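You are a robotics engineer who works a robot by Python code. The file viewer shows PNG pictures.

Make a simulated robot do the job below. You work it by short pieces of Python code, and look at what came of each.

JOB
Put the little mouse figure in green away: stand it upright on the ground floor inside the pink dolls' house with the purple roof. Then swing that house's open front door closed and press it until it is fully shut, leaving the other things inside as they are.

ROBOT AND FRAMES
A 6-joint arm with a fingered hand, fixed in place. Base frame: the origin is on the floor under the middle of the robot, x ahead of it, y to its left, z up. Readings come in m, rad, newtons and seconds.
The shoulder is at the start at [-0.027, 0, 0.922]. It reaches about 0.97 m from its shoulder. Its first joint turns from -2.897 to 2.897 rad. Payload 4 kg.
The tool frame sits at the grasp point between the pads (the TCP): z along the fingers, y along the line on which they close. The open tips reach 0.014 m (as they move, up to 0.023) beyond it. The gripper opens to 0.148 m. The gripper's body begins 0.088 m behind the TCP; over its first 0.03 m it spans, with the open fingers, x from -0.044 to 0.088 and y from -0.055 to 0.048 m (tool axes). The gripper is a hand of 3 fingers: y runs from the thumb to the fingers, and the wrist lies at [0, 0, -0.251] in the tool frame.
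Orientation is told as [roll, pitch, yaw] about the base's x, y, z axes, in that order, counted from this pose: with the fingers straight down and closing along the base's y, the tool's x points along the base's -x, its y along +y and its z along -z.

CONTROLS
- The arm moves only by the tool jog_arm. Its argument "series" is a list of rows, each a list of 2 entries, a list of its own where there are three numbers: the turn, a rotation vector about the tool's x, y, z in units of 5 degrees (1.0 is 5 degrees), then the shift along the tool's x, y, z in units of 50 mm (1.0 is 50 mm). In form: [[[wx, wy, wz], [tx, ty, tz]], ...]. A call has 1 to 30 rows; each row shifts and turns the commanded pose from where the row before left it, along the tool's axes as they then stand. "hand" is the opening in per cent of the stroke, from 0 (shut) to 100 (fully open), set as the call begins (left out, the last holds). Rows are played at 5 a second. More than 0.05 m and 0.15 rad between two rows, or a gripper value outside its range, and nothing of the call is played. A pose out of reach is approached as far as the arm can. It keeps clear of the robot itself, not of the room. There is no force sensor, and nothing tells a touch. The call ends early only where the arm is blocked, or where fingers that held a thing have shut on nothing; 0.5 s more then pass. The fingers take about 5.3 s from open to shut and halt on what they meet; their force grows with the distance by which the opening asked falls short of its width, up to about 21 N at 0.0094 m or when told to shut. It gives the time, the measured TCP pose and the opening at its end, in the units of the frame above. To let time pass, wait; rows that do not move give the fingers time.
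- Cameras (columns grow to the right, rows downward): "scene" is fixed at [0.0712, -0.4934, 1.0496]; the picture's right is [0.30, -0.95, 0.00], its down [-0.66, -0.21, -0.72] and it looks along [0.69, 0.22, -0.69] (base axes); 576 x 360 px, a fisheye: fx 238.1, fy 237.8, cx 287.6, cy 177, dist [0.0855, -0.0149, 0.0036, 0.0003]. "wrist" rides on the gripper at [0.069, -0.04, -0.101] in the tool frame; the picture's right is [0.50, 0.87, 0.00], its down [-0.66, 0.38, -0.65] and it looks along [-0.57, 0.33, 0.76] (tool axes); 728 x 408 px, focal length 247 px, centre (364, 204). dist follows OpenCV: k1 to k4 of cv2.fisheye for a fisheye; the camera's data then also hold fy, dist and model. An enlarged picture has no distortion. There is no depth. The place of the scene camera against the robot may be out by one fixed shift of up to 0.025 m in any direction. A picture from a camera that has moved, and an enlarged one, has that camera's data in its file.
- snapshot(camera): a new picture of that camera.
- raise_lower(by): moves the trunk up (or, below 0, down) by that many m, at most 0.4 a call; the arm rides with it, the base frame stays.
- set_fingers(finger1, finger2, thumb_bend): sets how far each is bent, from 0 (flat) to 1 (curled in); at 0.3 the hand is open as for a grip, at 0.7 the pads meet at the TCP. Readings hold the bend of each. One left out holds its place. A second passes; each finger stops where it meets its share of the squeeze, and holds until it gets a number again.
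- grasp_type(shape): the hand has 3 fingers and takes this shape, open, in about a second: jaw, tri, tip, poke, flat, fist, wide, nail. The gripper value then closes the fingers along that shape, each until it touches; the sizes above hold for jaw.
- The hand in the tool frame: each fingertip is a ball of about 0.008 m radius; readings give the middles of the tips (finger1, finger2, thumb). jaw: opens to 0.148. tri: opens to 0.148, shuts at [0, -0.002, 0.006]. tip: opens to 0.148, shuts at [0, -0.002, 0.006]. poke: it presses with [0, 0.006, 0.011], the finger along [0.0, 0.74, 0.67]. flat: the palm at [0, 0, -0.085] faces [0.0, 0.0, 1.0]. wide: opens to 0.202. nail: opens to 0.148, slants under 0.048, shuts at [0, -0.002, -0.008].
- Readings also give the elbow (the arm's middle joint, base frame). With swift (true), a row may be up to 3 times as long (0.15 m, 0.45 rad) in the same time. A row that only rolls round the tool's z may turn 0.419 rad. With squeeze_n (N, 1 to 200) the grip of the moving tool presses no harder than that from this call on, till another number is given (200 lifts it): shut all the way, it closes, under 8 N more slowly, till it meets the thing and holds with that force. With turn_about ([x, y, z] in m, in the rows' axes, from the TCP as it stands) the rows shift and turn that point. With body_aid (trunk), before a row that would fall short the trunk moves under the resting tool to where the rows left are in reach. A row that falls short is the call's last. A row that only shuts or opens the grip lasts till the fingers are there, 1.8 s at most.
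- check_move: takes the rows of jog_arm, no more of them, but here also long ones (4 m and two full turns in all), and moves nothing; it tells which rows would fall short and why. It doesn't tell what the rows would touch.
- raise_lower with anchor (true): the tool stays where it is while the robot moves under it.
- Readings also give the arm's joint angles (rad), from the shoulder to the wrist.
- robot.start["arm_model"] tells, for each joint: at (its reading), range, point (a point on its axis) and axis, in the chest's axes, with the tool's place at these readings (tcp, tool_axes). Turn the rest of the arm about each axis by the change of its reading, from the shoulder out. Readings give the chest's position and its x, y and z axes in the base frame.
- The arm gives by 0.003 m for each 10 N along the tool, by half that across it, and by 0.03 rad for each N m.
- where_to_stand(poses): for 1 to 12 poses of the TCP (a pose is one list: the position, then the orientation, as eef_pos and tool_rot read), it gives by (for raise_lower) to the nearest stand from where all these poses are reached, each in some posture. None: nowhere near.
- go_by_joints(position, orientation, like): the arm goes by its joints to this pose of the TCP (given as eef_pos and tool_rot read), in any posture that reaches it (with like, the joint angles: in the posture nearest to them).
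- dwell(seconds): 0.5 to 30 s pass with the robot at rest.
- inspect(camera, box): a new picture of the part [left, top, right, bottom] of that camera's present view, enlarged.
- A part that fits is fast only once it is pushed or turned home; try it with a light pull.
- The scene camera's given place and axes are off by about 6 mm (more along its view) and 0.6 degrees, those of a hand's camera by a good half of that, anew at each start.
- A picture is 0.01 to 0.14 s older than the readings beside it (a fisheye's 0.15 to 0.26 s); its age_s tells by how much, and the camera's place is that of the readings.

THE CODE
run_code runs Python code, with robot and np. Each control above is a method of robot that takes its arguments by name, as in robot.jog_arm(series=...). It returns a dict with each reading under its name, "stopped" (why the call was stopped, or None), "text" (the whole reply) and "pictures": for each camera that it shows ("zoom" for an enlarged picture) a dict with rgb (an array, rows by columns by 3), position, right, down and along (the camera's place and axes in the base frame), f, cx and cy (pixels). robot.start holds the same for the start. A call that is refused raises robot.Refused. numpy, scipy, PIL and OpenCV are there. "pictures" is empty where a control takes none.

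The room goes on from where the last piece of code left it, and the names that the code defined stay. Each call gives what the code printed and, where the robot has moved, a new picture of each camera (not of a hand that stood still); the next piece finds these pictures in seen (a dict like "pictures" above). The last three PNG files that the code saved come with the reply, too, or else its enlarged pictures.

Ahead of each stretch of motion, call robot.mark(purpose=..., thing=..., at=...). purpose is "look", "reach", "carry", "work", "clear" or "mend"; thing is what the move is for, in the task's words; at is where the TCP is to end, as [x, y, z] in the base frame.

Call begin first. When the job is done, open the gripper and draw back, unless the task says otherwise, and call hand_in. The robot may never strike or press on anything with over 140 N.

Request:
begin()

```text
The code runs in /workdir/runs/start0.
time: 0.0
eef_pos: [0.3267, 0.2979, 0.6967]
tool_rot: [0.002, -0.001, -0.001]
grip_width: 0.1479
shape: jaw
bend: [0.3, 0.3, 0.3]
fingertips: [[0.0708, 0.0407, 0.006], [-0.0706, 0.041, 0.006], [0.0001, -0.0824, 0.0062]]
joint angles: [-0.723, 0.412, 0.0, 1.967, -0.265, 0.607, -0.642]
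elbow: [0.1817, 0.1201, 1.2111]
trunk travel left (down, up): [-0.075, 0.242]
chest position: [-0.0574, 0.0005, 0.929]
chest axes: [[0.974, 0.0, -0.2265], [0.0, 1.0, 0.0], [0.2265, 0.0, 0.974]]
at 0 s; pictures: scene, wrist
```

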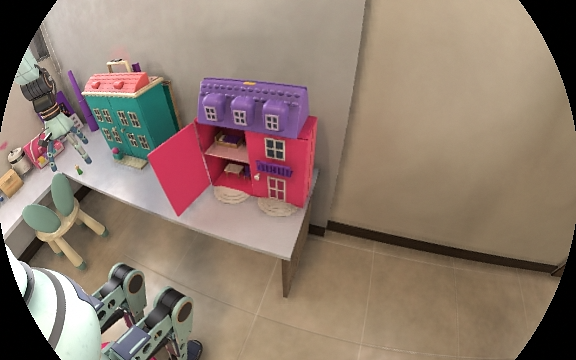

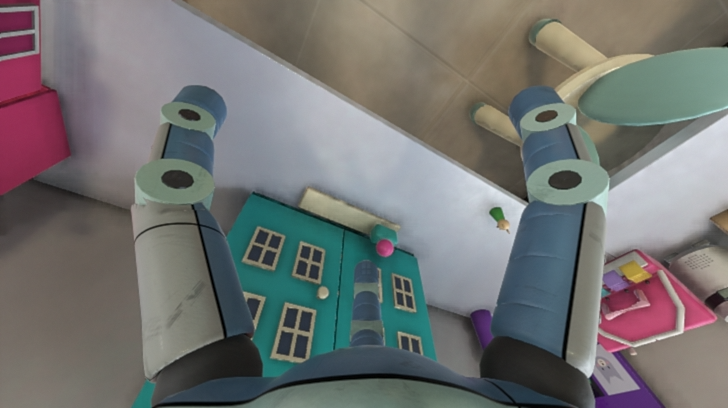

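```python
import json
s=robot.start
for k,v in s.items():
    if k!='pictures': print(k, v)
for k,p in s['pictures'].items():
    print(k,{a:(b if a!='rgb' else b.shape) for a,b in p.items()})
r=robot.inspect(camera='scene',box=[140,60,330,230])
r2=robot.inspect(camera='scene',box=[50,130,150,200])
r3=robot.inspect(camera='wrist',box=[460,180,540,250])
print(r['text'])
print({a:(b if a!='rgb' else b.shape) for a,b in r['pictures']['zoom'].items()})
```

```text
stopped None
text time: 0.0
eef_pos: [0.3267, 0.2979, 0.6967]
tool_rot: [0.002, -0.001, -0.001]
grip_width: 0.1479
shape: jaw
bend: [0.3, 0.3, 0.3]
fingertips: [[0.0708, 0.0407, 0.006], [-0.0706, 0.041, 0.006], [0.0001, -0.0824, 0.0062]]
joint angles: [-0.723, 0.412, 0.0, 1.967, -0.265, 0.607, -0.642]
elbow: [0.1817, 0.1201, 1.2111]
trunk travel left (down, up): [-0.075, 0.242]
chest position: [-0.0574, 0.0005, 0.929]
chest axes: [[0.974, 0.0, -0.2265], [0.0, 1.0, 0.0], [0.2265, 0.0, 0.974]]
time 0.0
eef_pos [0.3267, 0.2979, 0.6967]
tool_rot [0.002, -0.001, -0.001]
grip_width 0.1479
shape jaw
bend [0.3, 0.3, 0.3]
fingertips [[0.0708, 0.0407, 0.006], [-0.0706, 0.041, 0.006], [0.0001, -0.0824, 0.0062]]
joint angles [-0.723, 0.412, 0.0, 1.967, -0.265, 0.607, -0.642]
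elbow [0.1817, 0.1201, 1.2111]
trunk travel left (down, up) [-0.075, 0.242]
chest position [-0.0574, 0.0005, 0.929]
chest axes [[0.974, 0.0, -0.2265], [0.0, 1.0, 0.0], [0.2265, 0.0, 0.974]]
arm_model {'at': [-0.72257, 0.41137, 0.0, 1.96664, -0.26546, 0.60755, -0.64176], 'range': [[-2.86234, 2.86234], [-1.46608, 2.05949], [0.0, 0.0], [0.03491, 2.56563], [-2.86234, 2.86234], [-2.00713, 2.00713], [-3.00197, 3.00197]], 'point': [[0.03, 0.0, -0.1675], [0.03, 0.0, 0.0], [0.0637, 0.0297, 0.103], [0.1684, 0.1221, 0.328], [0.2464, 0.1908, 0.2744], [0.3683, 0.2983, 0.1046], [0.3841, 0.2983, 0.0364]], 'axis': [[0.0, 0.0, -1.0], [-0.6613, 0.7501, 0.0], [0.0, 0.0, 0.0], [-0.6613, 0.7501, 0.0], [0.5187, 0.4573, -0.7224], [-0.7803, 0.5985, -0.1814], [0.2264, 0.0, -0.974]], 'slides': [False, False, False, False, False, False, False], 'tcp': [0.4251, 0.2983, -0.1396], 'tool_axes': [[-0.974, 0.0, -0.2264], [0.0, 1.0, 0.0], [0.2264, 0.0, -0.974]]}
scene {'position': array([ 0.0712, -0.4934,  1.0496]), 'right': array([ 0.3008, -0.9537,  0.    ]), 'down': array([-0.6606, -0.2084, -0.7212]), 'along': array([ 0.6878,  0.217 , -0.6927]), 'f': 238.1, 'cx': 287.6, 'cy': 177.0, 'fy': 237.8, 'dist': array([ 0.0855, -0.0149,  0.0036,  0.0003]), 'model': 'fisheye', 'age_s': 0.176, 'rgb': (360, 576, 3)}
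wrist {'position': array([0.2577, 0.2569, 0.7972]), 'right': array([-5.004e-01,  8.657e-01,  2.000e-04]), 'down': array([0.6554, 0.3787, 0.6535]), 'along': array([ 0.5657,  0.3272, -0.7568]), 'f': 247.2, 'cx': 364.0, 'cy': 204.0, 'age_s': 0.096, 'rgb': (408, 728, 3)}
2.60 times; it has an f, cx and cy of its own
{'position': array([ 0.0712, -0.4934,  1.0496]), 'right': array([ 0.3008, -0.9537,  0.    ]), 'down': array([-0.6606, -0.2084, -0.7212]), 'along': array([ 0.6878,  0.217 , -0.6927]), 'f': 618.1, 'cx': 457.5, 'cy': 391.9, 'age_s': 0.176, 'rgb': (576, 576, 3)}
at 0 s; pictures: 002_zoom.png, 003_zoom.png, 004_zoom.png
```

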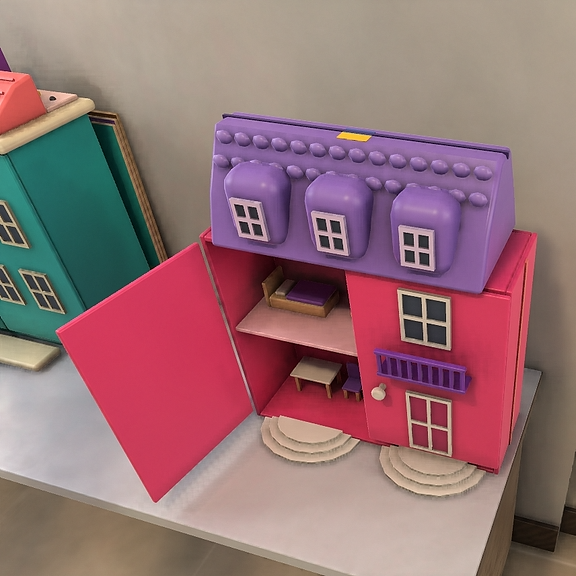

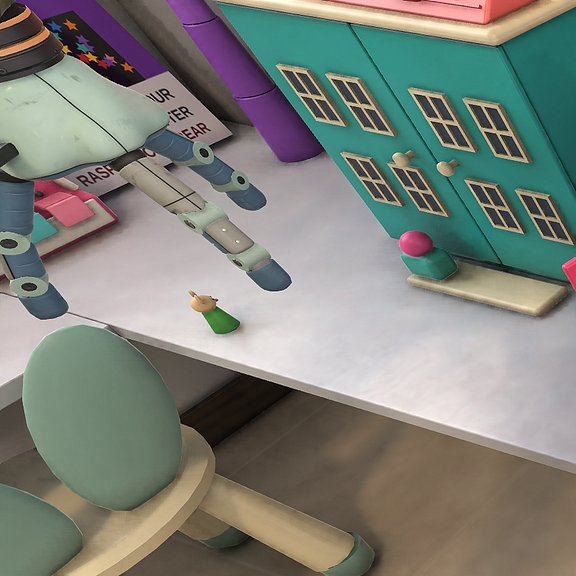

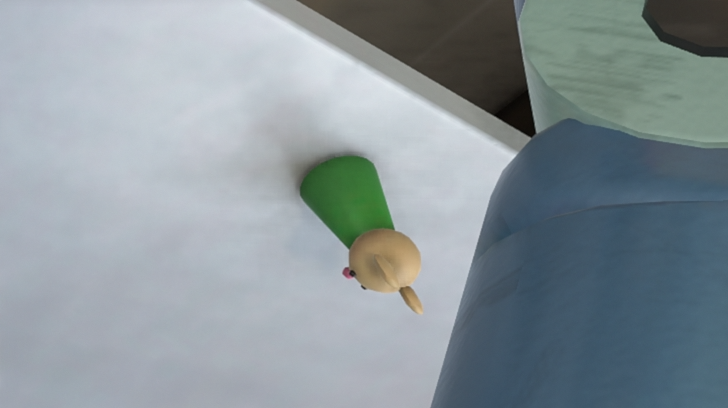

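```python
from PIL import Image, ImageDraw
import cv2
from scipy.spatial.transform import Rotation as Rot
def ray(p,u,v):
    if p.get('model')=='fisheye':
        K=np.array([[p['f'],0,p['cx']],[0,p['fy'],p['cy']],[0,0,1.]])
        x,y=cv2.fisheye.undistortPoints(np.array([[[u,v]]],float),K,np.array(p['dist'],float))[0,0]
    else:
        x=(u-p['cx'])/p['f']; y=(v-p['cy'])/p['f']
    d=x*np.array(p['right'])+y*np.array(p['down'])+np.array(p['along'])
    return np.array(p['position'],float), d/np.linalg.norm(d)
def proj(p,X):
    d=np.array(X,float)-p['position']
    c=np.array([d@p['right'],d@p['down'],d@p['along']])
    if p.get('model')=='fisheye':
        K=np.array([[p['f'],0,p['cx']],[0,p['fy'],p['cy']],[0,0,1.]])
        return cv2.fisheye.distortPoints(np.array([[c[:2]/c[2]]]),K,np.array(p['dist'],float))[0,0]
    return np.array([p['cx']+p['f']*c[0]/c[2],p['cy']+p['f']*c[1]/c[2]])
def tri(*rays):
    A=np.zeros((3,3));b=np.zeros(3)
    for o,d in rays:
        M=np.eye(3)-np.outer(d,d);A+=M;b+=M@o
    X=np.linalg.solve(A,b)
    return X,[float(np.linalg.norm(np.cross(X-o,d))) for o,d in rays]
def onz(p,u,v,z):
    o,d=ray(p,u,v);return o+d*(z-o[2])/d[2]
def zoom(cam,box):
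    return robot.inspect(camera=cam,box=box)['pictures']['zoom']
np.set_printoptions(precision=4,suppress=True)
Z_house=r['pictures']['zoom'];Z_m=r2['pictures']['zoom'];W_m=r3['pictures']['zoom']
S0=s['pictures']['scene'];W0=s['pictures']['wrist']
print('head',tri(ray(Z_m,203,303),ray(W_m,385,260)))
Z_m2=zoom('scene',[68,158,92,182])
Z_in=zoom('scene',[205,150,265,210])
W_h=zoom('wrist',[0,0,160,220])
```

```text
head (array([0.416 , 0.6573, 0.4653]), [0.0012065930483609662, 0.0012065930483609684])
at 0 s; pictures: 005_zoom.png, 006_zoom.png, 007_zoom.png
```

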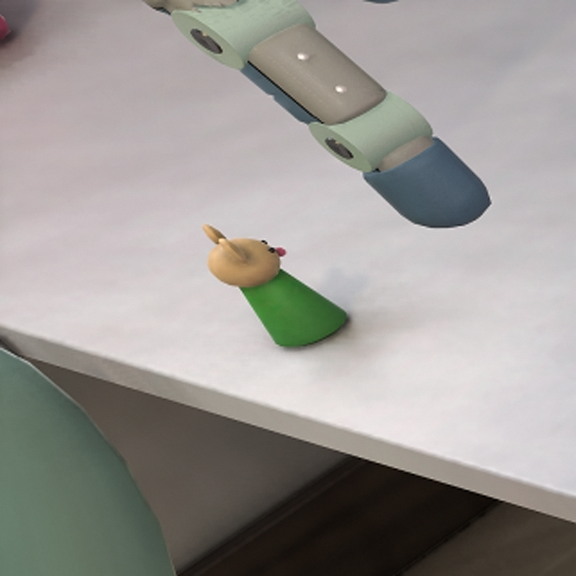

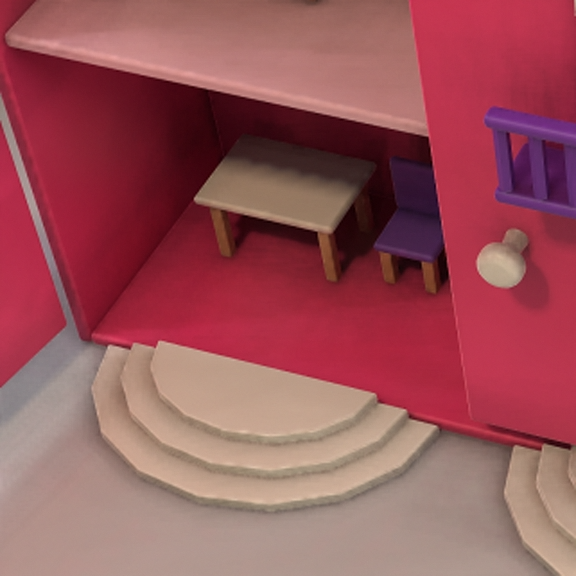

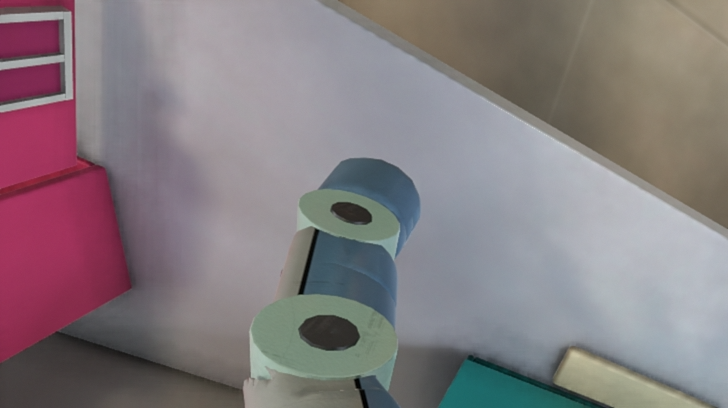

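```python
def Rtool(rpy):
    return Rot.from_euler('xyz',rpy).as_matrix()@np.diag([-1.,1,-1])
R0=Rtool(s['tool_rot']);P0=np.array(s['eef_pos'])
tips=[P0+R0@np.array(t) for t in s['fingertips']]
print(tips)
for t in tips: print(proj(Z_m,t),proj(W0,t))
W_t=zoom('wrist',[230,170,430,330])
Z_t=zoom('scene',[100,115,160,175])
Z_f=zoom('scene',[30,110,100,180])
for t in tips: print(proj(Z_f,t))
```

```text
[array([0.2559, 0.3387, 0.6907]), array([0.3973, 0.3388, 0.6909]), array([0.3265, 0.2155, 0.6903])]
[ 40.1085 291.3096] [530.5422 111.5688]
[242.3991 188.4161] [365.3747 274.4044]
[264.2115 265.6548] [200.4908 110.0156]
[254.3012 402.1794]
[472.2454 291.3238]
[495.7457 374.5393]
at 0 s; pictures: 008_zoom.png, 009_zoom.png, 010_zoom.png
```

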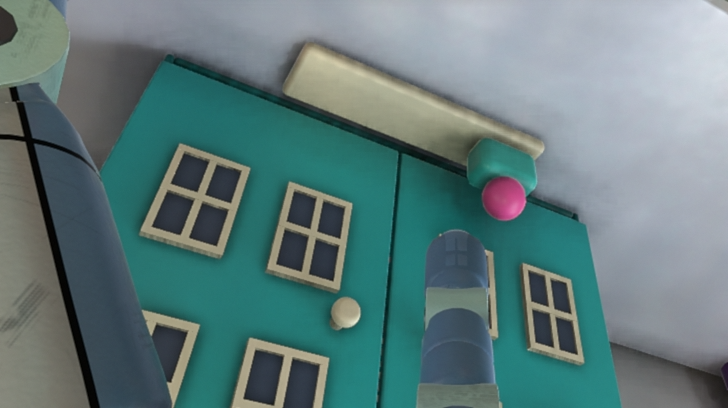

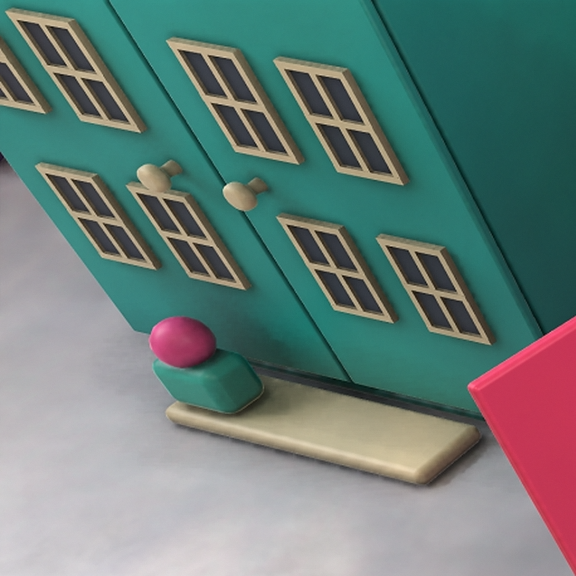

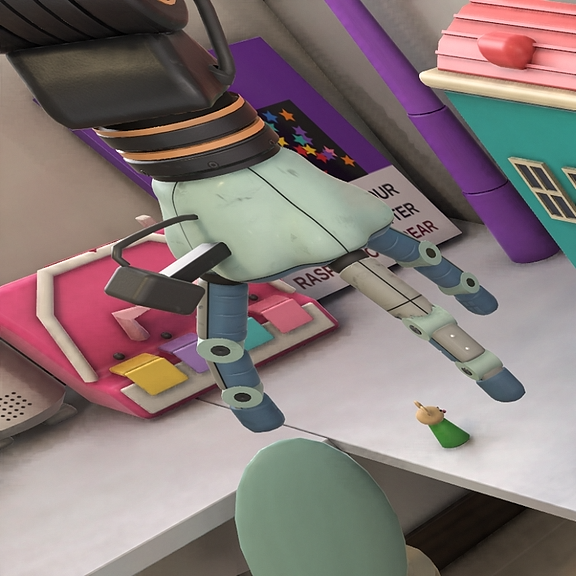

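```python
Z_f1=zoom('scene',[46,156,64,176]);Z_f2=zoom('scene',[76,132,94,150]);Z_f3=zoom('scene',[78,150,96,168])
for Z,t in zip([Z_f1,Z_f2,Z_f3],tips): print(proj(Z,t),Z['f'])
pairs=[((504,198),(182,341)),((346,312),(240,195)),((400,152),(354,383)),((179,144),(492,344)),((250,167),(441,331)),((289,182),(393,322)),((352,203),(338,308))]
for a,b in pairs: print(tri(ray(W_t,*a),ray(Z_t,*b)))
print('base',tri(ray(Z_m2,313,325),ray(W_m,339,185)))
print('head',tri(ray(Z_m2,245,263),ray(W_m,385,260)))
print('nose',tri(ray(Z_m2,280,252),ray(W_m,347,272)))
```

```text
[260.9688 283.6374] 2148.8
[281.1933 267.856 ] 2148.8
[294.5457 277.8829] 2148.8
(array([0.5548, 0.4752, 0.4953]), [0.0026552248195961326, 0.0026552248195962137])
(array([0.5726, 0.3705, 0.6071]), [0.003059658956034642, 0.003059658956034616])
(array([0.5901, 0.404 , 0.4532]), [0.002851649566279683, 0.002851649566279629])
(array([0.5833, 0.2521, 0.5232]), [0.00304599851482412, 0.003045998514824068])
(array([0.5893, 0.2978, 0.5177]), [0.0025192411689997176, 0.002519241168999697])
(array([0.5828, 0.3235, 0.5237]), [0.0029627530375584115, 0.002962753037558423])
(array([0.5858, 0.3693, 0.5213]), [0.0023769234264319765, 0.002376923426431749])
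base (array([0.4173, 0.6589, 0.4273]), [0.0009705547966748951, 0.0009705547966750766])
head (array([0.417 , 0.6602, 0.4628]), [0.0014542998476628705, 0.0014542998476628887])
nose (array([0.4265, 0.6531, 0.4633]), [0.0018155505922409106, 0.0018155505922408377])
at 0 s; pictures: 011_zoom.png, 012_zoom.png, 013_zoom.png
```

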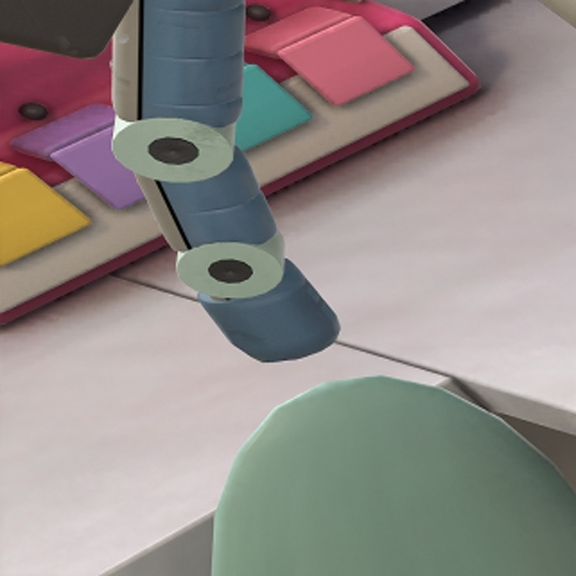

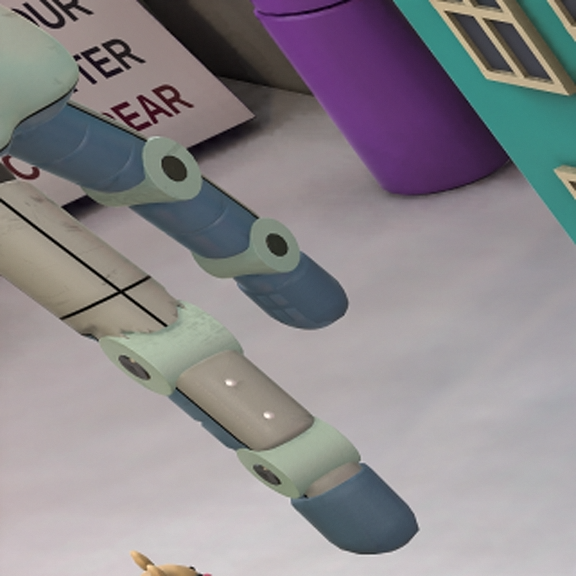

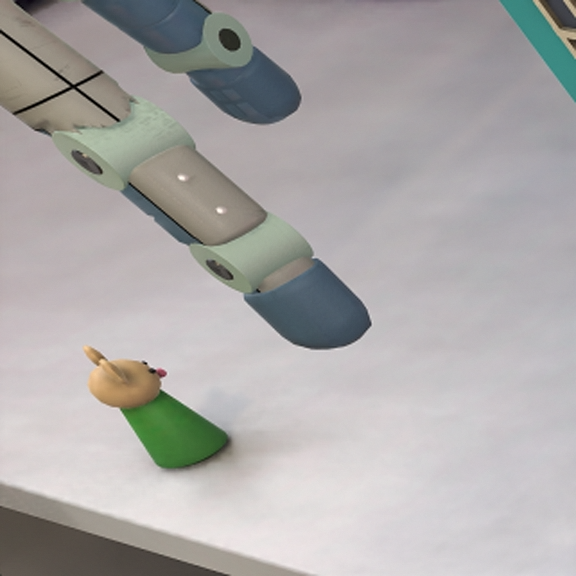

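```python
Z_a=zoom('scene',[140,115,220,220])
Z_b=zoom('scene',[235,150,315,225])
Z_c=zoom('scene',[185,105,255,175])
```

```text
at 0 s; pictures: 014_zoom.png, 015_zoom.png, 016_zoom.png
```

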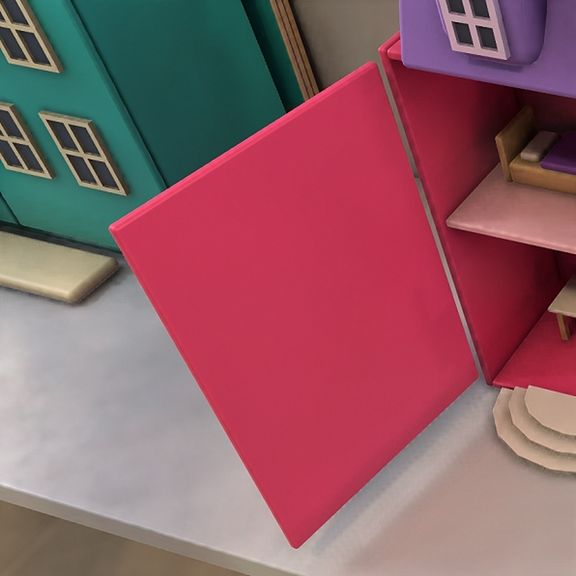

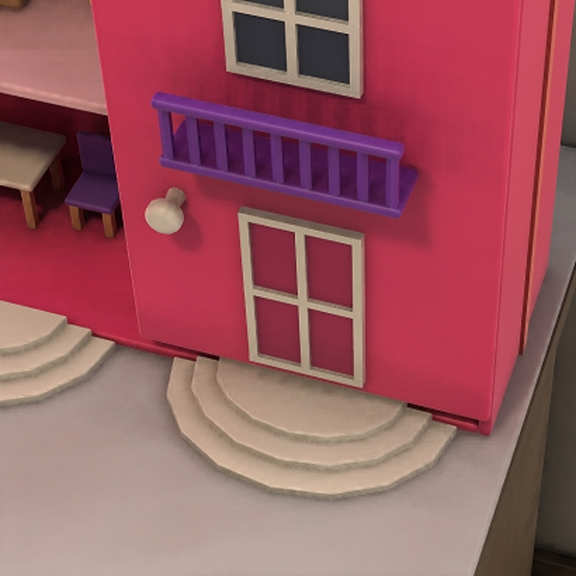

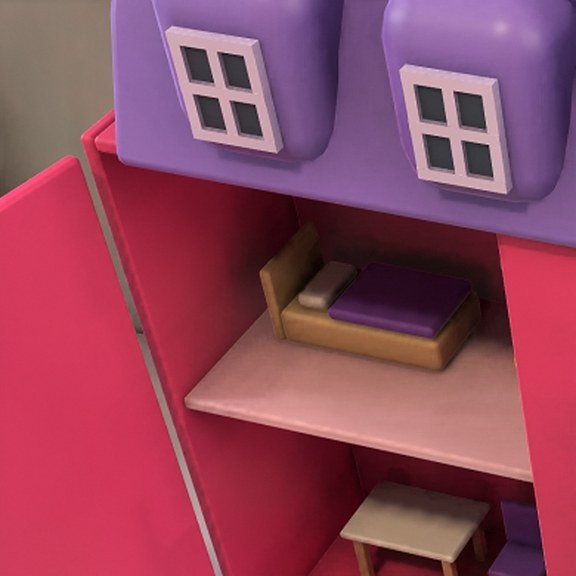

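```python
from scipy.optimize import least_squares
def corr_scene(p,x):
    q=dict(p);R=Rot.from_rotvec(x[3:6]).as_matrix()
    q['position']=np.array(p['position'])+x[:3]
    for k in('right','down','along'):q[k]=R@np.array(p[k])
    return q
def corr_wrist(p,x):
    q=dict(p);B=np.array([p['right'],p['down'],p['along']]).T
    q['position']=np.array(p['position'])+B@x[:3]
    B2=B@Rot.from_rotvec(x[3:6]).as_matrix()
    q['right'],q['down'],q['along']=B2.T
    return q
def is_scene(p): return np.linalg.norm(np.array(p['position'])-S0['position'])<1e-3
def C(p,x=None):
    x=XC if x is None else x
    return corr_scene(p,x[:6]) if is_scene(p) else corr_wrist(p,x[6:12])
tracks=[[(W_t,a),(Z_t,b)] for a,b in pairs]+[[(Z_m2,(245,263)),(W_m,(385,260))],[(Z_m2,(280,252)),(W_m,(347,272))]]
known=[(Z_f1,(292,322),tips[0],0.003),(Z_f2,(308,296),tips[1],0.003),(Z_f3,(328,310),tips[2],0.003)]
def resid(x):
    out=list(x[:3]/0.014)+list(x[3:6]/0.008)+list(x[6:9]/0.003)+list(x[9:12]/0.005)
    for t in tracks:
        rs=[ray(C(p,x),*uv) for p,uv in t]
        X,_=tri(*rs)
        for o,d in rs:
            out+=list(np.cross(X-o,d)/np.linalg.norm(X-o)/0.0015)
    for p,uv,X,sg in known:
        o,d=ray(C(p,x),*uv);out+=list(np.cross(X-o,d)/sg)
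    return np.array(out)
sol=least_squares(resid,np.zeros(12));XC=sol.x;print(XC,sol.cost)
def T(*t): return tri(*[ray(C(p),*uv) for p,uv in t])
for t in tracks: print(T(*t))
print('base',T((Z_m2,(313,325)),(W_m,(339,185))))
for zt in(0.425,0.435):
    print('zt',zt)
    for n,p,uv in [('house FL',Z_a,(488,386)),('house FR',Z_b,(488,435)),('step l',Z_in,(107,352)),('step r',Z_in,(439,433)),('stepfront',Z_in,(250,511)),('tableedge1',Z_a,(0,485)),('tableedge2',Z_a,(300,573)),('tedge3',Z_m2,(0,327)),('tedge4',Z_m2,(575,495))]:
        print(n,onz(C(p),*uv,zt))
    for n,p,uv in [('tedge w',W_h,(330,8)),('tedge w',W_h,(727,252)),('te',W_m,(250,0)),('te',W_m,(517,152)),('houseFL',W_h,(104,166)),('houseBL',W_h,(131,287))]:
        print(n,onz(C(p),*uv,zt))
```

```text
[ 0.0026  0.0087  0.0064  0.0004  0.0014 -0.0012  0.0004  0.0012 -0.001
 -0.0015  0.0007  0.0001] 1.3191570372538344
(array([0.55  , 0.4714, 0.5063]), [6.873293724732935e-05, 6.87329372473392e-05])
(array([0.5696, 0.3703, 0.6145]), [6.718140837281777e-05, 6.718140837285824e-05])
(array([0.5854, 0.4022, 0.4641]), [0.0002702661221134124, 0.00027026612211350146])
(array([0.5797, 0.2534, 0.5319]), [0.0002855821640837648, 0.00028558216408367546])
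(array([0.5855, 0.2983, 0.5266]), [0.0002507534496920518, 0.00025075344969196513])
(array([0.5789, 0.3236, 0.5327]), [0.00015656337609492064, 0.00015656337609513613])
(array([0.5817, 0.3685, 0.5305]), [0.00044563733913650873, 0.0004456373391365329])
(array([0.4093, 0.6377, 0.4847]), [6.035776323855013e-05, 6.035776323857771e-05])
(array([0.4189, 0.6322, 0.4843]), [0.0001440778264071601, 0.00014407782640740572])
base (array([0.4105, 0.6389, 0.4489]), [0.0003539785897926671, 0.00035397858979282365])
zt 0.425
house FL [ 0.5682 -0.0326  0.425 ]
house FR [ 0.568  -0.3829  0.425 ]
step l [ 0.5661 -0.0449  0.425 ]
step r [ 0.5662 -0.1912  0.425 ]
stepfront [ 0.5088 -0.139   0.425 ]
tableedge1 [0.382  0.2421 0.425 ]
tableedge2 [ 0.3823 -0.0038  0.425 ]
tedge3 [0.3827 0.8114 0.425 ]
tedge4 [0.3833 0.4785 0.425 ]
tedge w [0.3783 0.0746 0.425 ]
tedge w [0.3893 0.386  0.425 ]
te [0.3796 0.5765 0.425 ]
te [0.379  0.7058 0.425 ]
houseFL [ 0.5705 -0.0687  0.425 ]
houseBL [ 0.6918 -0.0687  0.425 ]
zt 0.435
house FL [ 0.5604 -0.0397  0.435 ]
house FR [ 0.5601 -0.3845  0.435 ]
step l [ 0.5583 -0.0519  0.435 ]
step r [ 0.5584 -0.1958  0.435 ]
stepfront [ 0.5019 -0.1445  0.435 ]
tableedge1 [0.3771 0.2306 0.435 ]
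tableedge2 [ 0.3775 -0.0114  0.435 ]
tedge3 [0.3778 0.7908 0.435 ]
tedge4 [0.3784 0.4632 0.435 ]
tedge w [0.3751 0.0795 0.435 ]
tedge w [0.3857 0.3826 0.435 ]
te [0.3763 0.568  0.435 ]
te [0.3757 0.6938 0.435 ]
houseFL [ 0.5621 -0.06    0.435 ]
houseBL [ 0.6802 -0.06    0.435 ]
at 0 s; pictures: none, as the robot has not moved
```

```python
zt=0.449
def onx(p,u,v,x):
    o,d=ray(p,u,v);return o+d*(x-o[0])/d[0]
def ony(p,u,v,y):
    o,d=ray(p,u,v);return o+d*(y-o[1])/d[1]
for n,p,uv in [('house FL',Z_a,(488,386)),('house FR',Z_b,(488,435)),('step l',Z_in,(107,352)),('step r',Z_in,(439,433)),('stepfront',Z_in,(250,511)),('houseFL',W_h,(104,166)),('houseBL',W_h,(131,287)),('tableedge2',Z_a,(300,573))]:
    print(n,onz(C(p),*uv,zt))
xf=0.549
for n,p,uv in [('floor front left top',Z_in,(95,333)),('floor front right top',Z_in,(470,425)),('shelf FL top',Z_in,(7,38)),('shelf FL bottom',Z_in,(9,46)),('shelf FR top',Z_in,(427,127)),('shelf FR bot',Z_in,(428,135)),('wall top',Z_c,(82,137)),('roof FL',Z_c,(120,162)),('topstep l',Z_in,(159,341)),('topstep r',Z_in,(376,394)),('midstep r',Z_in,(407,409)),('lowstep r',Z_in,(438,426))]:
    print(n,onx(C(p),*uv,xf))
for n,p,uv in [('rdoor BL',Z_in,(471,416)),('rdoor TL',Z_c,(498,234)),('rdoor BR',Z_b,(492,421))]:
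    print(n,onx(C(p),*uv,xf-0.007))
zf=0.457
for n,p,uv in [('table leg FL',Z_in,(227,256)),('table leg FR',Z_in,(333,279)),('table leg BR',Z_in,(366,232)),('chair FL',Z_in,(389,284)),('chair FR',Z_in,(432,292))]:
    print(n,onz(C(p),*uv,zf))
for z in (0.455,0.46,0.465):
    print('door bottom free',onz(C(Z_a),297,549,z),'hinge',onz(C(Z_a),479,377,z))
print('mouse', T((Z_m2,(209,225)),(W_m,(421,314))), onz(C(W_m),300,188,zt),onz(C(W_m),374,163,zt),onz(C(W_m),335,156,zt),onz(C(Z_m2),276,343,zt),onz(C(Z_m2),349,317,zt))
```

```text
house FL [ 0.5494 -0.0498  0.449 ]
house FR [ 0.5492 -0.3868  0.449 ]
step l [ 0.5474 -0.0616  0.449 ]
step r [ 0.5475 -0.2023  0.449 ]
stepfront [ 0.4923 -0.1522  0.449 ]
houseFL [ 0.5504 -0.0478  0.449 ]
houseBL [ 0.6639 -0.0478  0.449 ]
tableedge2 [ 0.3706 -0.0221  0.449 ]
floor front left top [ 0.549  -0.0574  0.4567]
floor front right top [ 0.549  -0.2151  0.4561]
shelf FL top [ 0.549  -0.0597  0.602 ]
shelf FL bottom [ 0.549  -0.0594  0.5985]
shelf FR top [ 0.549  -0.2156  0.6018]
shelf FR bot [ 0.549  -0.2156  0.5984]
wall top [ 0.549  -0.0502  0.7227]
roof FL [ 0.549  -0.0638  0.7147]
topstep l [ 0.549  -0.0862  0.4612]
topstep r [ 0.549  -0.1774  0.4609]
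midstep r [ 0.549  -0.1895  0.4566]
lowstep r [ 0.549  -0.2015  0.451 ]
rdoor BL [ 0.542  -0.22    0.4702]
rdoor TL [ 0.542  -0.2204  0.718 ]
rdoor BR [ 0.542  -0.3896  0.4686]
table leg FL [ 0.6029 -0.0859  0.457 ]
table leg FR [ 0.6037 -0.1325  0.457 ]
table leg BR [ 0.6325 -0.1333  0.457 ]
chair FL [ 0.6077 -0.155   0.457 ]
chair FR [ 0.6087 -0.1731  0.457 ]
door bottom free [ 0.3825 -0.0134  0.455 ] hinge [ 0.5508 -0.0431  0.455 ]
door bottom free [ 0.3799 -0.0173  0.46  ] hinge [ 0.5468 -0.0468  0.46  ]
door bottom free [ 0.3773 -0.0212  0.465 ] hinge [ 0.5428 -0.0505  0.465 ]
mouse (array([0.4141, 0.6518, 0.4972]), [0.00021229037668178466, 0.00021229037668187378]) [0.4174 0.6286 0.449 ] [0.3976 0.6408 0.449 ] [0.4019 0.6273 0.449 ] [0.3983 0.6419 0.449 ] [0.4189 0.6296 0.449 ]
at 0 s; pictures: none, as the robot has not moved
```

```python
W_c=zoom('wrist',[460,0,728,190])
Z_ch=zoom('scene',[15,165,115,275])
for n,p,uv,x in [('knob head',Z_b,(165,215),0.522),('knob base',Z_b,(177,195),0.542),('balc TL',Z_b,(153,98),0.522),('balc TR',Z_b,(403,148),0.522),('balc BL',Z_b,(161,165),0.522),('balc BR back',Z_b,(418,168),0.542),('balc BR front',Z_b,(401,213),0.522),('lowwin TL',Z_b,(238,212),0.538),('lowwin BR',Z_b,(363,388),0.538),('upwin BL',Z_b,(227,71),0.538),('upwin TR',Z_house,(451,298),0.538),('dormer win BL',Z_c,(193,139),0.545)]:
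    print(n,onx(C(p),*uv,x))
print('door top free',onz(C(Z_a),109,228,0.718),onz(C(Z_a),117,233,0.718),'hinge',onz(C(Z_a),371,61,0.718),onz(C(Z_a),378,65,0.718))
am=s['arm_model']
AT=np.array(am['at']);PT=np.array(am['point']);AX=np.array(am['axis']);RNG=np.array(am['range'])
def fk(q,st):
    R=np.eye(3);t=np.zeros(3);pts=[]
    for i in range(7):
        pts.append(R@PT[i]+t)
        if np.linalg.norm(AX[i])<.5: continue
        Ri=Rot.from_rotvec(AX[i]/np.linalg.norm(AX[i])*(q[i]-AT[i])).as_matrix()
        t=t+R@(PT[i]-Ri@PT[i]);R=R@Ri
    Cx=np.array(st['chest axes']).T;c=np.array(st['chest position'])
    return c+Cx@(R@np.array(am['tcp'])+t),Cx@R@np.array(am['tool_axes']).T,[c+Cx@p for p in pts]
print(fk(np.array(s['joint angles']),s))
```

```text
knob head [ 0.522  -0.2508  0.5748]
knob base [ 0.542  -0.2471  0.5671]
balc TL [ 0.522  -0.2519  0.6379]
balc TR [ 0.522  -0.3526  0.6389]
balc BL [ 0.522  -0.2518  0.6029]
balc BR back [ 0.542  -0.3529  0.6115]
balc BR front [ 0.522  -0.3521  0.6051]
lowwin TL [ 0.538  -0.2764  0.5692]
lowwin BR [ 0.538  -0.3305  0.4749]
upwin BL [ 0.538  -0.2767  0.6449]
upwin TR [ 0.538  -0.332   0.7104]
dormer win BL [ 0.545  -0.1022  0.733 ]
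door top free [ 0.3764 -0.0192  0.718 ] [ 0.3744 -0.0255  0.718 ] hinge [ 0.5433 -0.0473  0.718 ] [ 0.5407 -0.0536  0.718 ]
(array([0.3246, 0.299 , 0.6964]), array([[-1.    , -0.0004, -0.0007],
       [-0.0004,  1.    ,  0.0001],
       [ 0.0007,  0.0001, -1.    ]]), [array([-0.0661,  0.0005,  0.7591]), array([-0.0282,  0.0005,  0.9222]), array([0.028 , 0.0303, 1.0149]), array([0.181 , 0.1228, 1.2102]), array([0.2447, 0.1915, 1.1402]), array([0.3248, 0.2989, 0.9471]), array([0.3247, 0.2989, 0.8771])])
at 0 s; pictures: 017_zoom.png, 018_zoom.png
```

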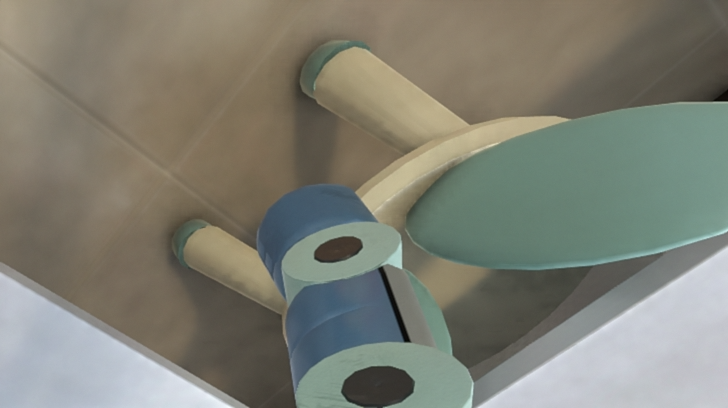

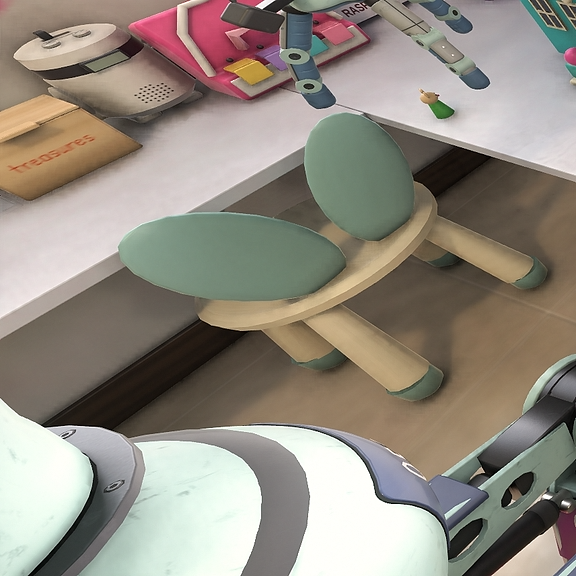

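```python
print('ear base',T((W_c,(408,228)),(Z_ch,(345,265))))
for uv in [(350,113),(405,150),(414,200)]: print(ony(C(Z_ch),*uv,0.56))
from scipy.spatial.transform import Slerp
from scipy.interpolate import CubicSpline, PchipInterpolator
D0=np.diag([-1.,1,-1])
def ori(yaw,tilt,roll=0):
    return Rot.from_euler('z',yaw,degrees=True).as_matrix()@Rot.from_euler('y',-tilt,degrees=True).as_matrix()@D0@Rot.from_euler('z',roll,degrees=True).as_matrix()
def rpy(R): return Rot.from_matrix(R@D0).as_euler('xyz')
def pose(st): return np.array(st['eef_pos']),Rtool(st['tool_rot'])
def rows_from(P,R,path):
    rows=[]
    for p,Rn in path:
        w=Rot.from_matrix(R.T@Rn).as_rotvec();t=R.T@(p-P)
        rows.append([(w/np.radians(5)).tolist(),(t/0.05).tolist()]);P,R=p,Rn
    return rows
def spline(wps,ds=0.035,da=0.11,ease=True):
    # wps: rows of x,y,z,yaw,tilt,roll
    W=np.array(wps,float)
    def dist(a,b): return max(np.linalg.norm(a[:3]-b[:3])/ds,Rot.from_matrix(ori(*a[3:]).T@ori(*b[3:])).magnitude()/da)
    u=np.r_[0,np.cumsum([dist(a,b) for a,b in zip(W[:-1],W[1:])])]
    f=PchipInterpolator(u,W);uu=np.linspace(0,u[-1],400);V=f(uu)
    L=np.r_[0,np.cumsum([dist(a,b) for a,b in zip(V[:-1],V[1:])])]
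    n=max(1,int(np.ceil(L[-1]+(1 if ease else 0))))
    w=np.ones(n)
    if ease and n>2: w[0]=w[-1]=0.5
    V=f(np.interp(np.cumsum(w)/w.sum()*L[-1],L,uu))
    return [(v[:3],ori(*v[3:])) for v in V]
def ik(p,R,q0,st):
    idx=[0,1,3,4,5,6]
    def f(x):
        q=np.zeros(7);q[idx]=x;P,Rr,_=fk(q,st)
        return np.r_[P-p,0.3*Rot.from_matrix(Rr.T@R).as_rotvec()]
    so=least_squares(f,np.clip(q0[idx],RNG[idx,0]+1e-4,RNG[idx,1]-1e-4),bounds=(RNG[idx,0],RNG[idx,1]))
    q=np.zeros(7);q[idx]=so.x;return q,np.linalg.norm(so.fun)
def ikpath(path,st,q=None,every=2):
    q=np.array(st['joint angles']) if q is None else q
    for i,(p,R) in enumerate(path):
        q,e=ik(p,R,q,st)
        if i%every==0 or i==len(path)-1 or e>1e-3: print(i,p,np.round(q,2),round(e,4),'wrist',np.round(fk(q,st)[2][5],2))
    return q
print(ori(0,47,0), ori(0,47,8)@np.array([-.866,.5,0]), ori(0,47,8)@np.array([.866,.5,0]), ori(0,47,8)@np.array([0,-1,0]))
head=np.array([0.4093,0.6370,0.4847])
TILT=47;ROLL=8;YAW=85
Rg=ori(YAW,TILT,ROLL);G=head-0.006*Rg[:,2];PRE=G-0.07*Rg[:,2]
p1=spline([[*P0,0,0,0],[*(G-0.15*Rg[:,2]),YAW-15,TILT-7,ROLL],[*PRE,YAW,TILT,ROLL]])
q=ikpath(p1+[(G,Rg)],s)
print(robot.check_move(series=rows_from(P0,R0,p1+[(G,Rg)]))['text'])
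Rp=ori(0,TILT,ROLL);PL=np.array([0.572,-0.135,0.493])-0.006*Rp[:,2]
p2=spline([[*G,YAW,TILT,ROLL],[G[0],G[1]-0.02,G[2]+0.07,YAW,TILT,ROLL],[0.44,0.3,0.72,60,TILT,ROLL],[0.45,0.08,0.80,35,TILT,ROLL],[0.45,-0.07,0.80,15,TILT,ROLL],[0.455,-0.14,0.72,0,TILT,ROLL],[0.48,-0.135,0.55,0,TILT,ROLL],[*PL,0,TILT,ROLL]])
q=ikpath(p2,s,q)
```

```text
ear base (array([0.1908, 0.7449, 0.2677]), [0.00012499469677662066, 0.00012499469677654945])
[0.3101 0.56   0.5603]
[0.3185 0.56   0.4778]
[0.2786 0.56   0.4064]
[[-0.682   0.      0.7314]
 [ 0.      1.      0.    ]
 [-0.7314  0.     -0.682 ]] [0.6323 0.3746 0.6781] [-0.5374  0.6157 -0.5763] [-0.0949 -0.9903 -0.1018]
0 [0.3312 0.306  0.6964] [-0.74  0.42  0.    1.96 -0.31  0.59 -0.63] 0.0 wrist [0.32 0.31 0.95]
2 [0.348  0.3397 0.6907] [-0.79  0.46  0.    1.94 -0.52  0.5  -0.56] 0.0 wrist [0.31 0.33 0.94]
4 [0.3629 0.3753 0.6781] [-0.82  0.51  0.    1.92 -0.76  0.37 -0.47] 0.0 wrist [0.3  0.34 0.92]
6 [0.3756 0.4123 0.6601] [-0.82  0.58  0.    1.9  -1.13  0.23 -0.27] 0.0 wrist [0.3  0.35 0.89]
8 [0.386  0.4503 0.6381] [-0.81  0.67  0.    1.85 -1.98  0.12  0.4 ] 0.0 wrist [0.31 0.36 0.86]
10 [0.3941 0.4889 0.6136] [-0.81  0.77  0.    1.75 -2.86  0.12  1.13] 0.0141 wrist [0.32 0.38 0.82]
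11 [0.3973 0.5084 0.6009] [-0.83  0.83  0.    1.67 -2.86  0.1   1.06] 0.0321 wrist [0.32 0.4  0.81]
12 [0.3999 0.5279 0.5879] [-0.84  0.89  0.    1.58 -2.86  0.07  1.  ] 0.0503 wrist [0.33 0.42 0.8 ]
13 [0.4021 0.5487 0.57  ] [-0.86  0.96  0.    1.47 -2.86  0.02  0.94] 0.0686 wrist [0.33 0.44 0.78]
14 [0.4038 0.5705 0.5479] [-0.73  1.07  0.    1.4  -1.28 -0.39 -0.83] 0.0 wrist [0.38 0.39 0.72]
16 [0.4089 0.6326 0.4888] [-0.76  1.34  0.    0.99 -1.62 -0.39 -0.47] 0.0 wrist [0.39 0.45 0.66]
would fall short: row 11, 12, 13, 14, 15, 16, 17 (row 11: joint 4 at its end (1 is at the shoulder); short by 0.011 m and 0.07 rad; another posture of the arm reaches the last pose; with body_aid the robot looks for a place from which the rows are in reach)
fingertips at the last pose, as now bent (base frame): [[0.354, 0.597, 0.436], [0.382, 0.691, 0.539], [0.488, 0.622, 0.475]]
0 [0.4089 0.6295 0.5058] [-0.76  1.29  0.    1.05 -1.59 -0.39 -0.49] 0.0 wrist [0.39 0.45 0.68]
2 [0.4091 0.6055 0.5699] [-0.75  1.09  0.    1.28 -1.53 -0.39 -0.57] 0.0 wrist [0.39 0.42 0.74]
4 [0.4135 0.5539 0.615 ] [-0.71  0.91  0.    1.52 -1.36 -0.41 -0.75] 0.0 wrist [0.39 0.37 0.79]
6 [0.4205 0.4929 0.6465] [-0.64  0.77  0.    1.73 -1.18 -0.43 -0.92] 0.0 wrist [0.38 0.31 0.82]
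8 [0.4279 0.4291 0.6718] [-0.56  0.64  0.    1.91 -1.05 -0.47 -1.04] 0.0 wrist [0.37 0.25 0.84]
10 [0.4347 0.3644 0.6952] [-0.47  0.52  0.    2.05 -0.98 -0.5  -1.11] 0.0 wrist [0.36 0.2  0.87]
12 [0.44   0.3002 0.7199] [-0.36  0.41  0.    2.17 -0.96 -0.53 -1.11] 0.0 wrist [0.35 0.14 0.89]
14 [0.4439 0.2378 0.7494] [-0.25  0.29  0.    2.27 -1.   -0.54 -1.06] 0.0 wrist [0.34 0.09 0.92]
16 [0.4475 0.1752 0.7783] [-0.12  0.17  0.    2.34 -1.07 -0.53 -0.96] 0.0 wrist [0.32 0.04 0.95]
18 [0.4497 0.1091 0.7977] [ 0.02  0.09  0.    2.38 -1.13 -0.55 -0.88] 0.0 wrist [ 0.31 -0.01  0.97]
20 [0.45   0.0402 0.8   ] [ 0.17  0.07  0.    2.42 -1.13 -0.58 -0.86] 0.0 wrist [ 0.29 -0.05  0.97]
22 [ 0.45   -0.0289  0.8   ] [ 0.32  0.07  0.    2.42 -1.12 -0.6  -0.85] 0.0 wrist [ 0.28 -0.1   0.97]
24 [ 0.4505 -0.0954  0.7898] [ 0.43  0.12  0.    2.42 -0.99 -0.6  -0.9 ] 0.0 wrist [ 0.27 -0.13  0.96]
26 [ 0.4538 -0.1369  0.7358] [ 0.44  0.29  0.    2.41 -0.66 -0.67 -1.12] 0.0 wrist [ 0.27 -0.14  0.91]
28 [ 0.4594 -0.1389  0.6674] [ 0.42  0.5   0.    2.36 -0.51 -0.8  -1.28] 0.0 wrist [ 0.28 -0.14  0.84]
30 [ 0.4679 -0.1362  0.5989] [ 0.38  0.71  0.    2.27 -0.43 -0.9  -1.36] 0.0 wrist [ 0.28 -0.14  0.77]
32 [ 0.4908 -0.135   0.5351] [ 0.35  0.9   0.    2.11 -0.38 -0.93 -1.38] 0.0 wrist [ 0.31 -0.14  0.71]
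34 [ 0.5512 -0.135   0.5025] [ 0.3   1.    0.    1.88 -0.36 -0.8  -1.32] 0.0 wrist [ 0.37 -0.14  0.67]
35 [ 0.5676 -0.135   0.4971] [ 0.29  1.02  0.    1.82 -0.36 -0.76 -1.31] 0.0 wrist [ 0.38 -0.14  0.67]
at 0 s; pictures: scene, wrist
```

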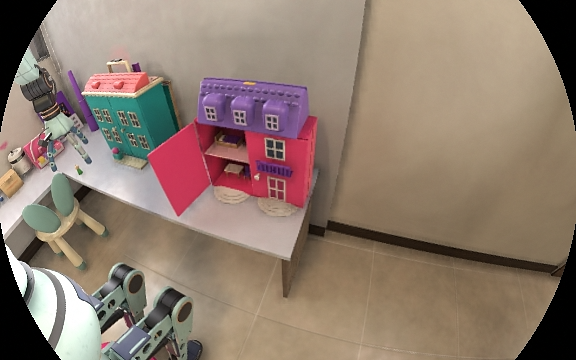

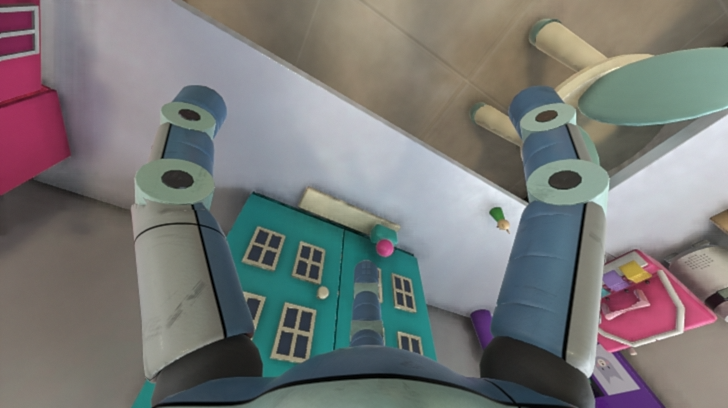

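```python
q0=np.array(s['joint angles'])
PRE=G-0.075*Rg[:,2]
qpre,e=ik(PRE,Rg,np.array([-0.73,1.07,0,1.4,-1.28,-0.39,-0.83]),s);print(qpre,e)
def jpath(qa,qb,st,n):
    w=np.ones(n);w[0]=w[-1]=.5;ts=np.cumsum(w)/w.sum()
    off=np.array(st['eef_pos'])-fk(qa,st)[0]
    out=[]
    for t in ts:
        P,R,_=fk(qa+(qb-qa)*t,st);out.append((P+off*(1-t),Rot.from_matrix(R).as_matrix()))
    return out
p1=jpath(q0,qpre,s,19)
for p,R in p1: print(p,R[:,2])
rows=rows_from(P0,R0,p1)
print(max(np.linalg.norm(r[0]) for r in rows)*np.radians(5))
print(robot.check_move(series=rows_from(P0,R0,p1+[(G,Rg)]))['text'])
```

```text
[-0.7164  1.1123  0.      1.3422 -1.3672 -0.4288 -0.7763] 6.861218617154651e-14
[0.3373 0.3047 0.6917] [ 0.0284  0.0119 -0.9995]
[0.3576 0.3191 0.6821] [ 0.0837  0.0391 -0.9957]
[0.3764 0.3344 0.673 ] [ 0.1344  0.0708 -0.9884]
[0.3935 0.3505 0.6642] [ 0.1798  0.1067 -0.9779]
[0.4089 0.3673 0.6558] [ 0.2194  0.1464 -0.9646]
[0.4222 0.3847 0.6476] [ 0.2526  0.1893 -0.9489]
[0.4335 0.4025 0.6396] [ 0.2791  0.2349 -0.9311]
[0.4427 0.4206 0.6317] [ 0.2985  0.2826 -0.9116]
[0.4496 0.4387 0.6238] [ 0.3106  0.3316 -0.8908]
[0.4542 0.4567 0.6159] [ 0.3151  0.3814 -0.869 ]
[0.4566 0.4744 0.6079] [ 0.312   0.4312 -0.8466]
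[0.4566 0.4916 0.5997] [ 0.3014  0.4801 -0.8238]
[0.4543 0.5081 0.5912] [ 0.2833  0.5275 -0.8009]
[0.4498 0.5238 0.5826] [ 0.2579  0.5727 -0.7782]
[0.4431 0.5383 0.5736] [ 0.2255  0.6148 -0.7558]
[0.4343 0.5515 0.5644] [ 0.1866  0.6532 -0.7338]
[0.4236 0.5633 0.5548] [ 0.1416  0.6872 -0.7126]
[0.4111 0.5735 0.545 ] [ 0.0909  0.7161 -0.692 ]
[0.4041 0.578  0.5399] [ 0.0637  0.7286 -0.682 ]
0.08816098201419369
every row is in reach
fingertips at the last pose, as now bent (base frame): [[0.354, 0.597, 0.436], [0.382, 0.691, 0.538], [0.489, 0.622, 0.475]]
at 0 s; pictures: scene, wrist
```

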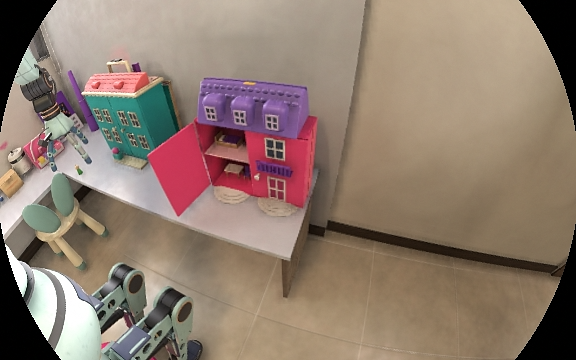

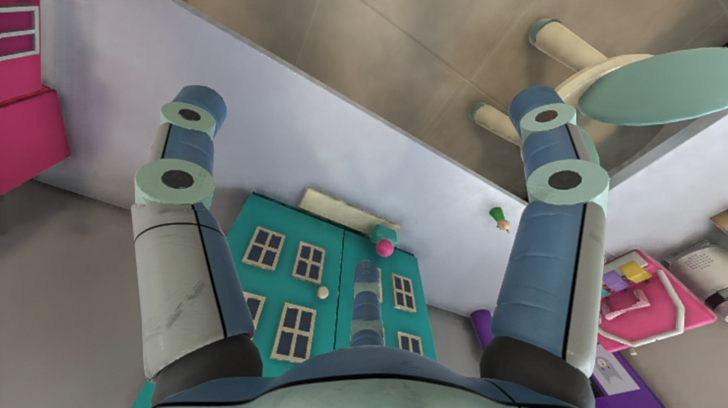

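```python
robot.mark(purpose='reach',thing='mouse figure in green',at=G.tolist())
st=robot.jog_arm(series=rows,hand=30)
print(st['text'])
W1=st['pictures']['wrist'];S1=st['pictures']['scene']
print(proj(C(W1),head))
```

```text
time: 4.3
eef_pos: [0.4038, 0.5774, 0.5383]
tool_rot: [0.149, -0.808, 1.28]
grip_width: 0.0451
shape: jaw
bend: [0.58, 0.58, 0.58]
fingertips: [[0.0265, 0.0151, 0.0046], [-0.0262, 0.0148, 0.0053], [-0.0002, -0.0299, 0.0066]]
joint angles: [-0.719, 1.112, 0.0, 1.346, -1.358, -0.428, -0.784]
elbow: [0.2617, 0.2326, 0.9919]
joints allow a turn about the tool's z of: [3.665, -2.269]
trunk travel left (down, up): [-0.075, 0.242]
chest position: [-0.0573, 0.0004, 0.929]
chest axes: [[0.974, 0.0, -0.2266], [0.0, 1.0, 0.0001], [0.2266, -0.0001, 0.974]]
Traceback (most recent call last):
  File "code11", line 4, in <module>
    W1=st['pictures']['wrist'];S1=st['pictures']['scene']
       ~~~~~~~~~~~~~~^^^^^^^^^
KeyError: 'wrist'
at 4 s; pictures: scene, wrist
```

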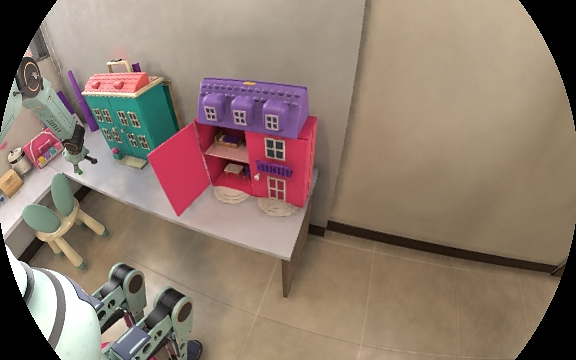

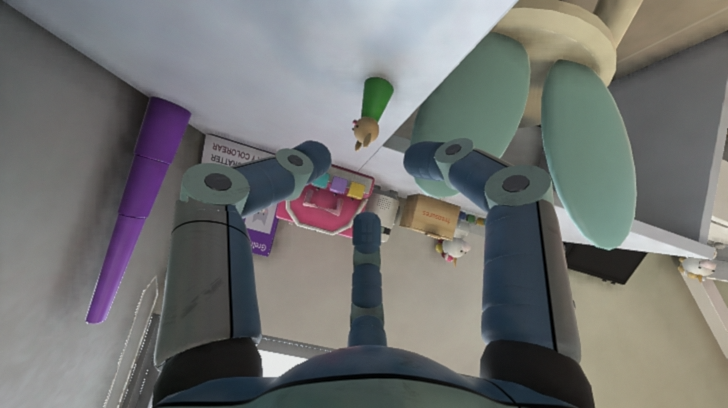

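```python
W1=seen['wrist'];S1=seen['scene'];st1=st
W_m1=zoom('wrist',[310,68,430,158])
Z_m3=zoom('scene',[66,152,100,180])
P1,R1=pose(st1);tips1=[P1+R1@np.array(t) for t in st1['fingertips']]
print(proj(C(W_m1),head),proj(C(Z_m3),head))
for t in tips1: print(proj(C(Z_m3),t),proj(C(W1),t))
```

```text
[328.283  273.8915] [206.3146 310.3391]
[202.0279 323.4037] [415.6378 160.5212]
[ 89.1504 212.6352] [362.6707 223.4873]
[289.0641 214.1243] [311.7839 159.4363]
at 4 s; pictures: 025_zoom.png, 026_zoom.png
```

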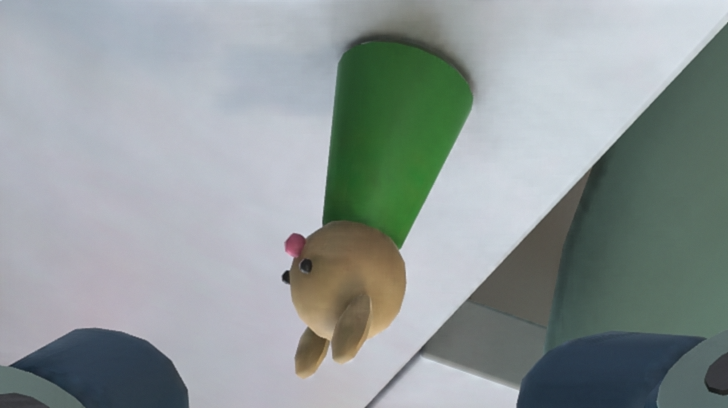

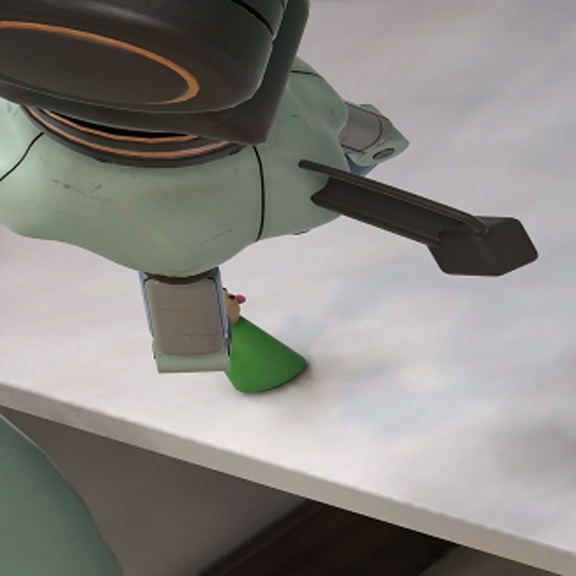

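```python
W_f1=zoom('wrist',[280,130,460,250])
def draw(p,pts,name,rad=None):
    im=Image.fromarray(np.array(p['rgb']).astype(np.uint8));d=ImageDraw.Draw(im);q=C(p)
    for i,X in enumerate(pts):
        u,v=proj(q,X);rr=2 if rad is None else np.ravel(rad)[i%np.size(rad)]*q['f']/((np.array(X)-q['position'])@q['along'])
        d.ellipse([u-rr,v-rr,u+rr,v+rr],outline=(255,255,0));d.point([u,v],fill=(255,255,0))
    im.save(name)
draw(W_f1,tips1+[head],'a.png',[.008,.008,.008,.0098])
for t in tips1: print(proj(C(W_f1),t))
```

```text
[519.1725 103.7686]
[339.0804 317.8583]
[166.0612 100.0799]
at 4 s; pictures: a.png
```

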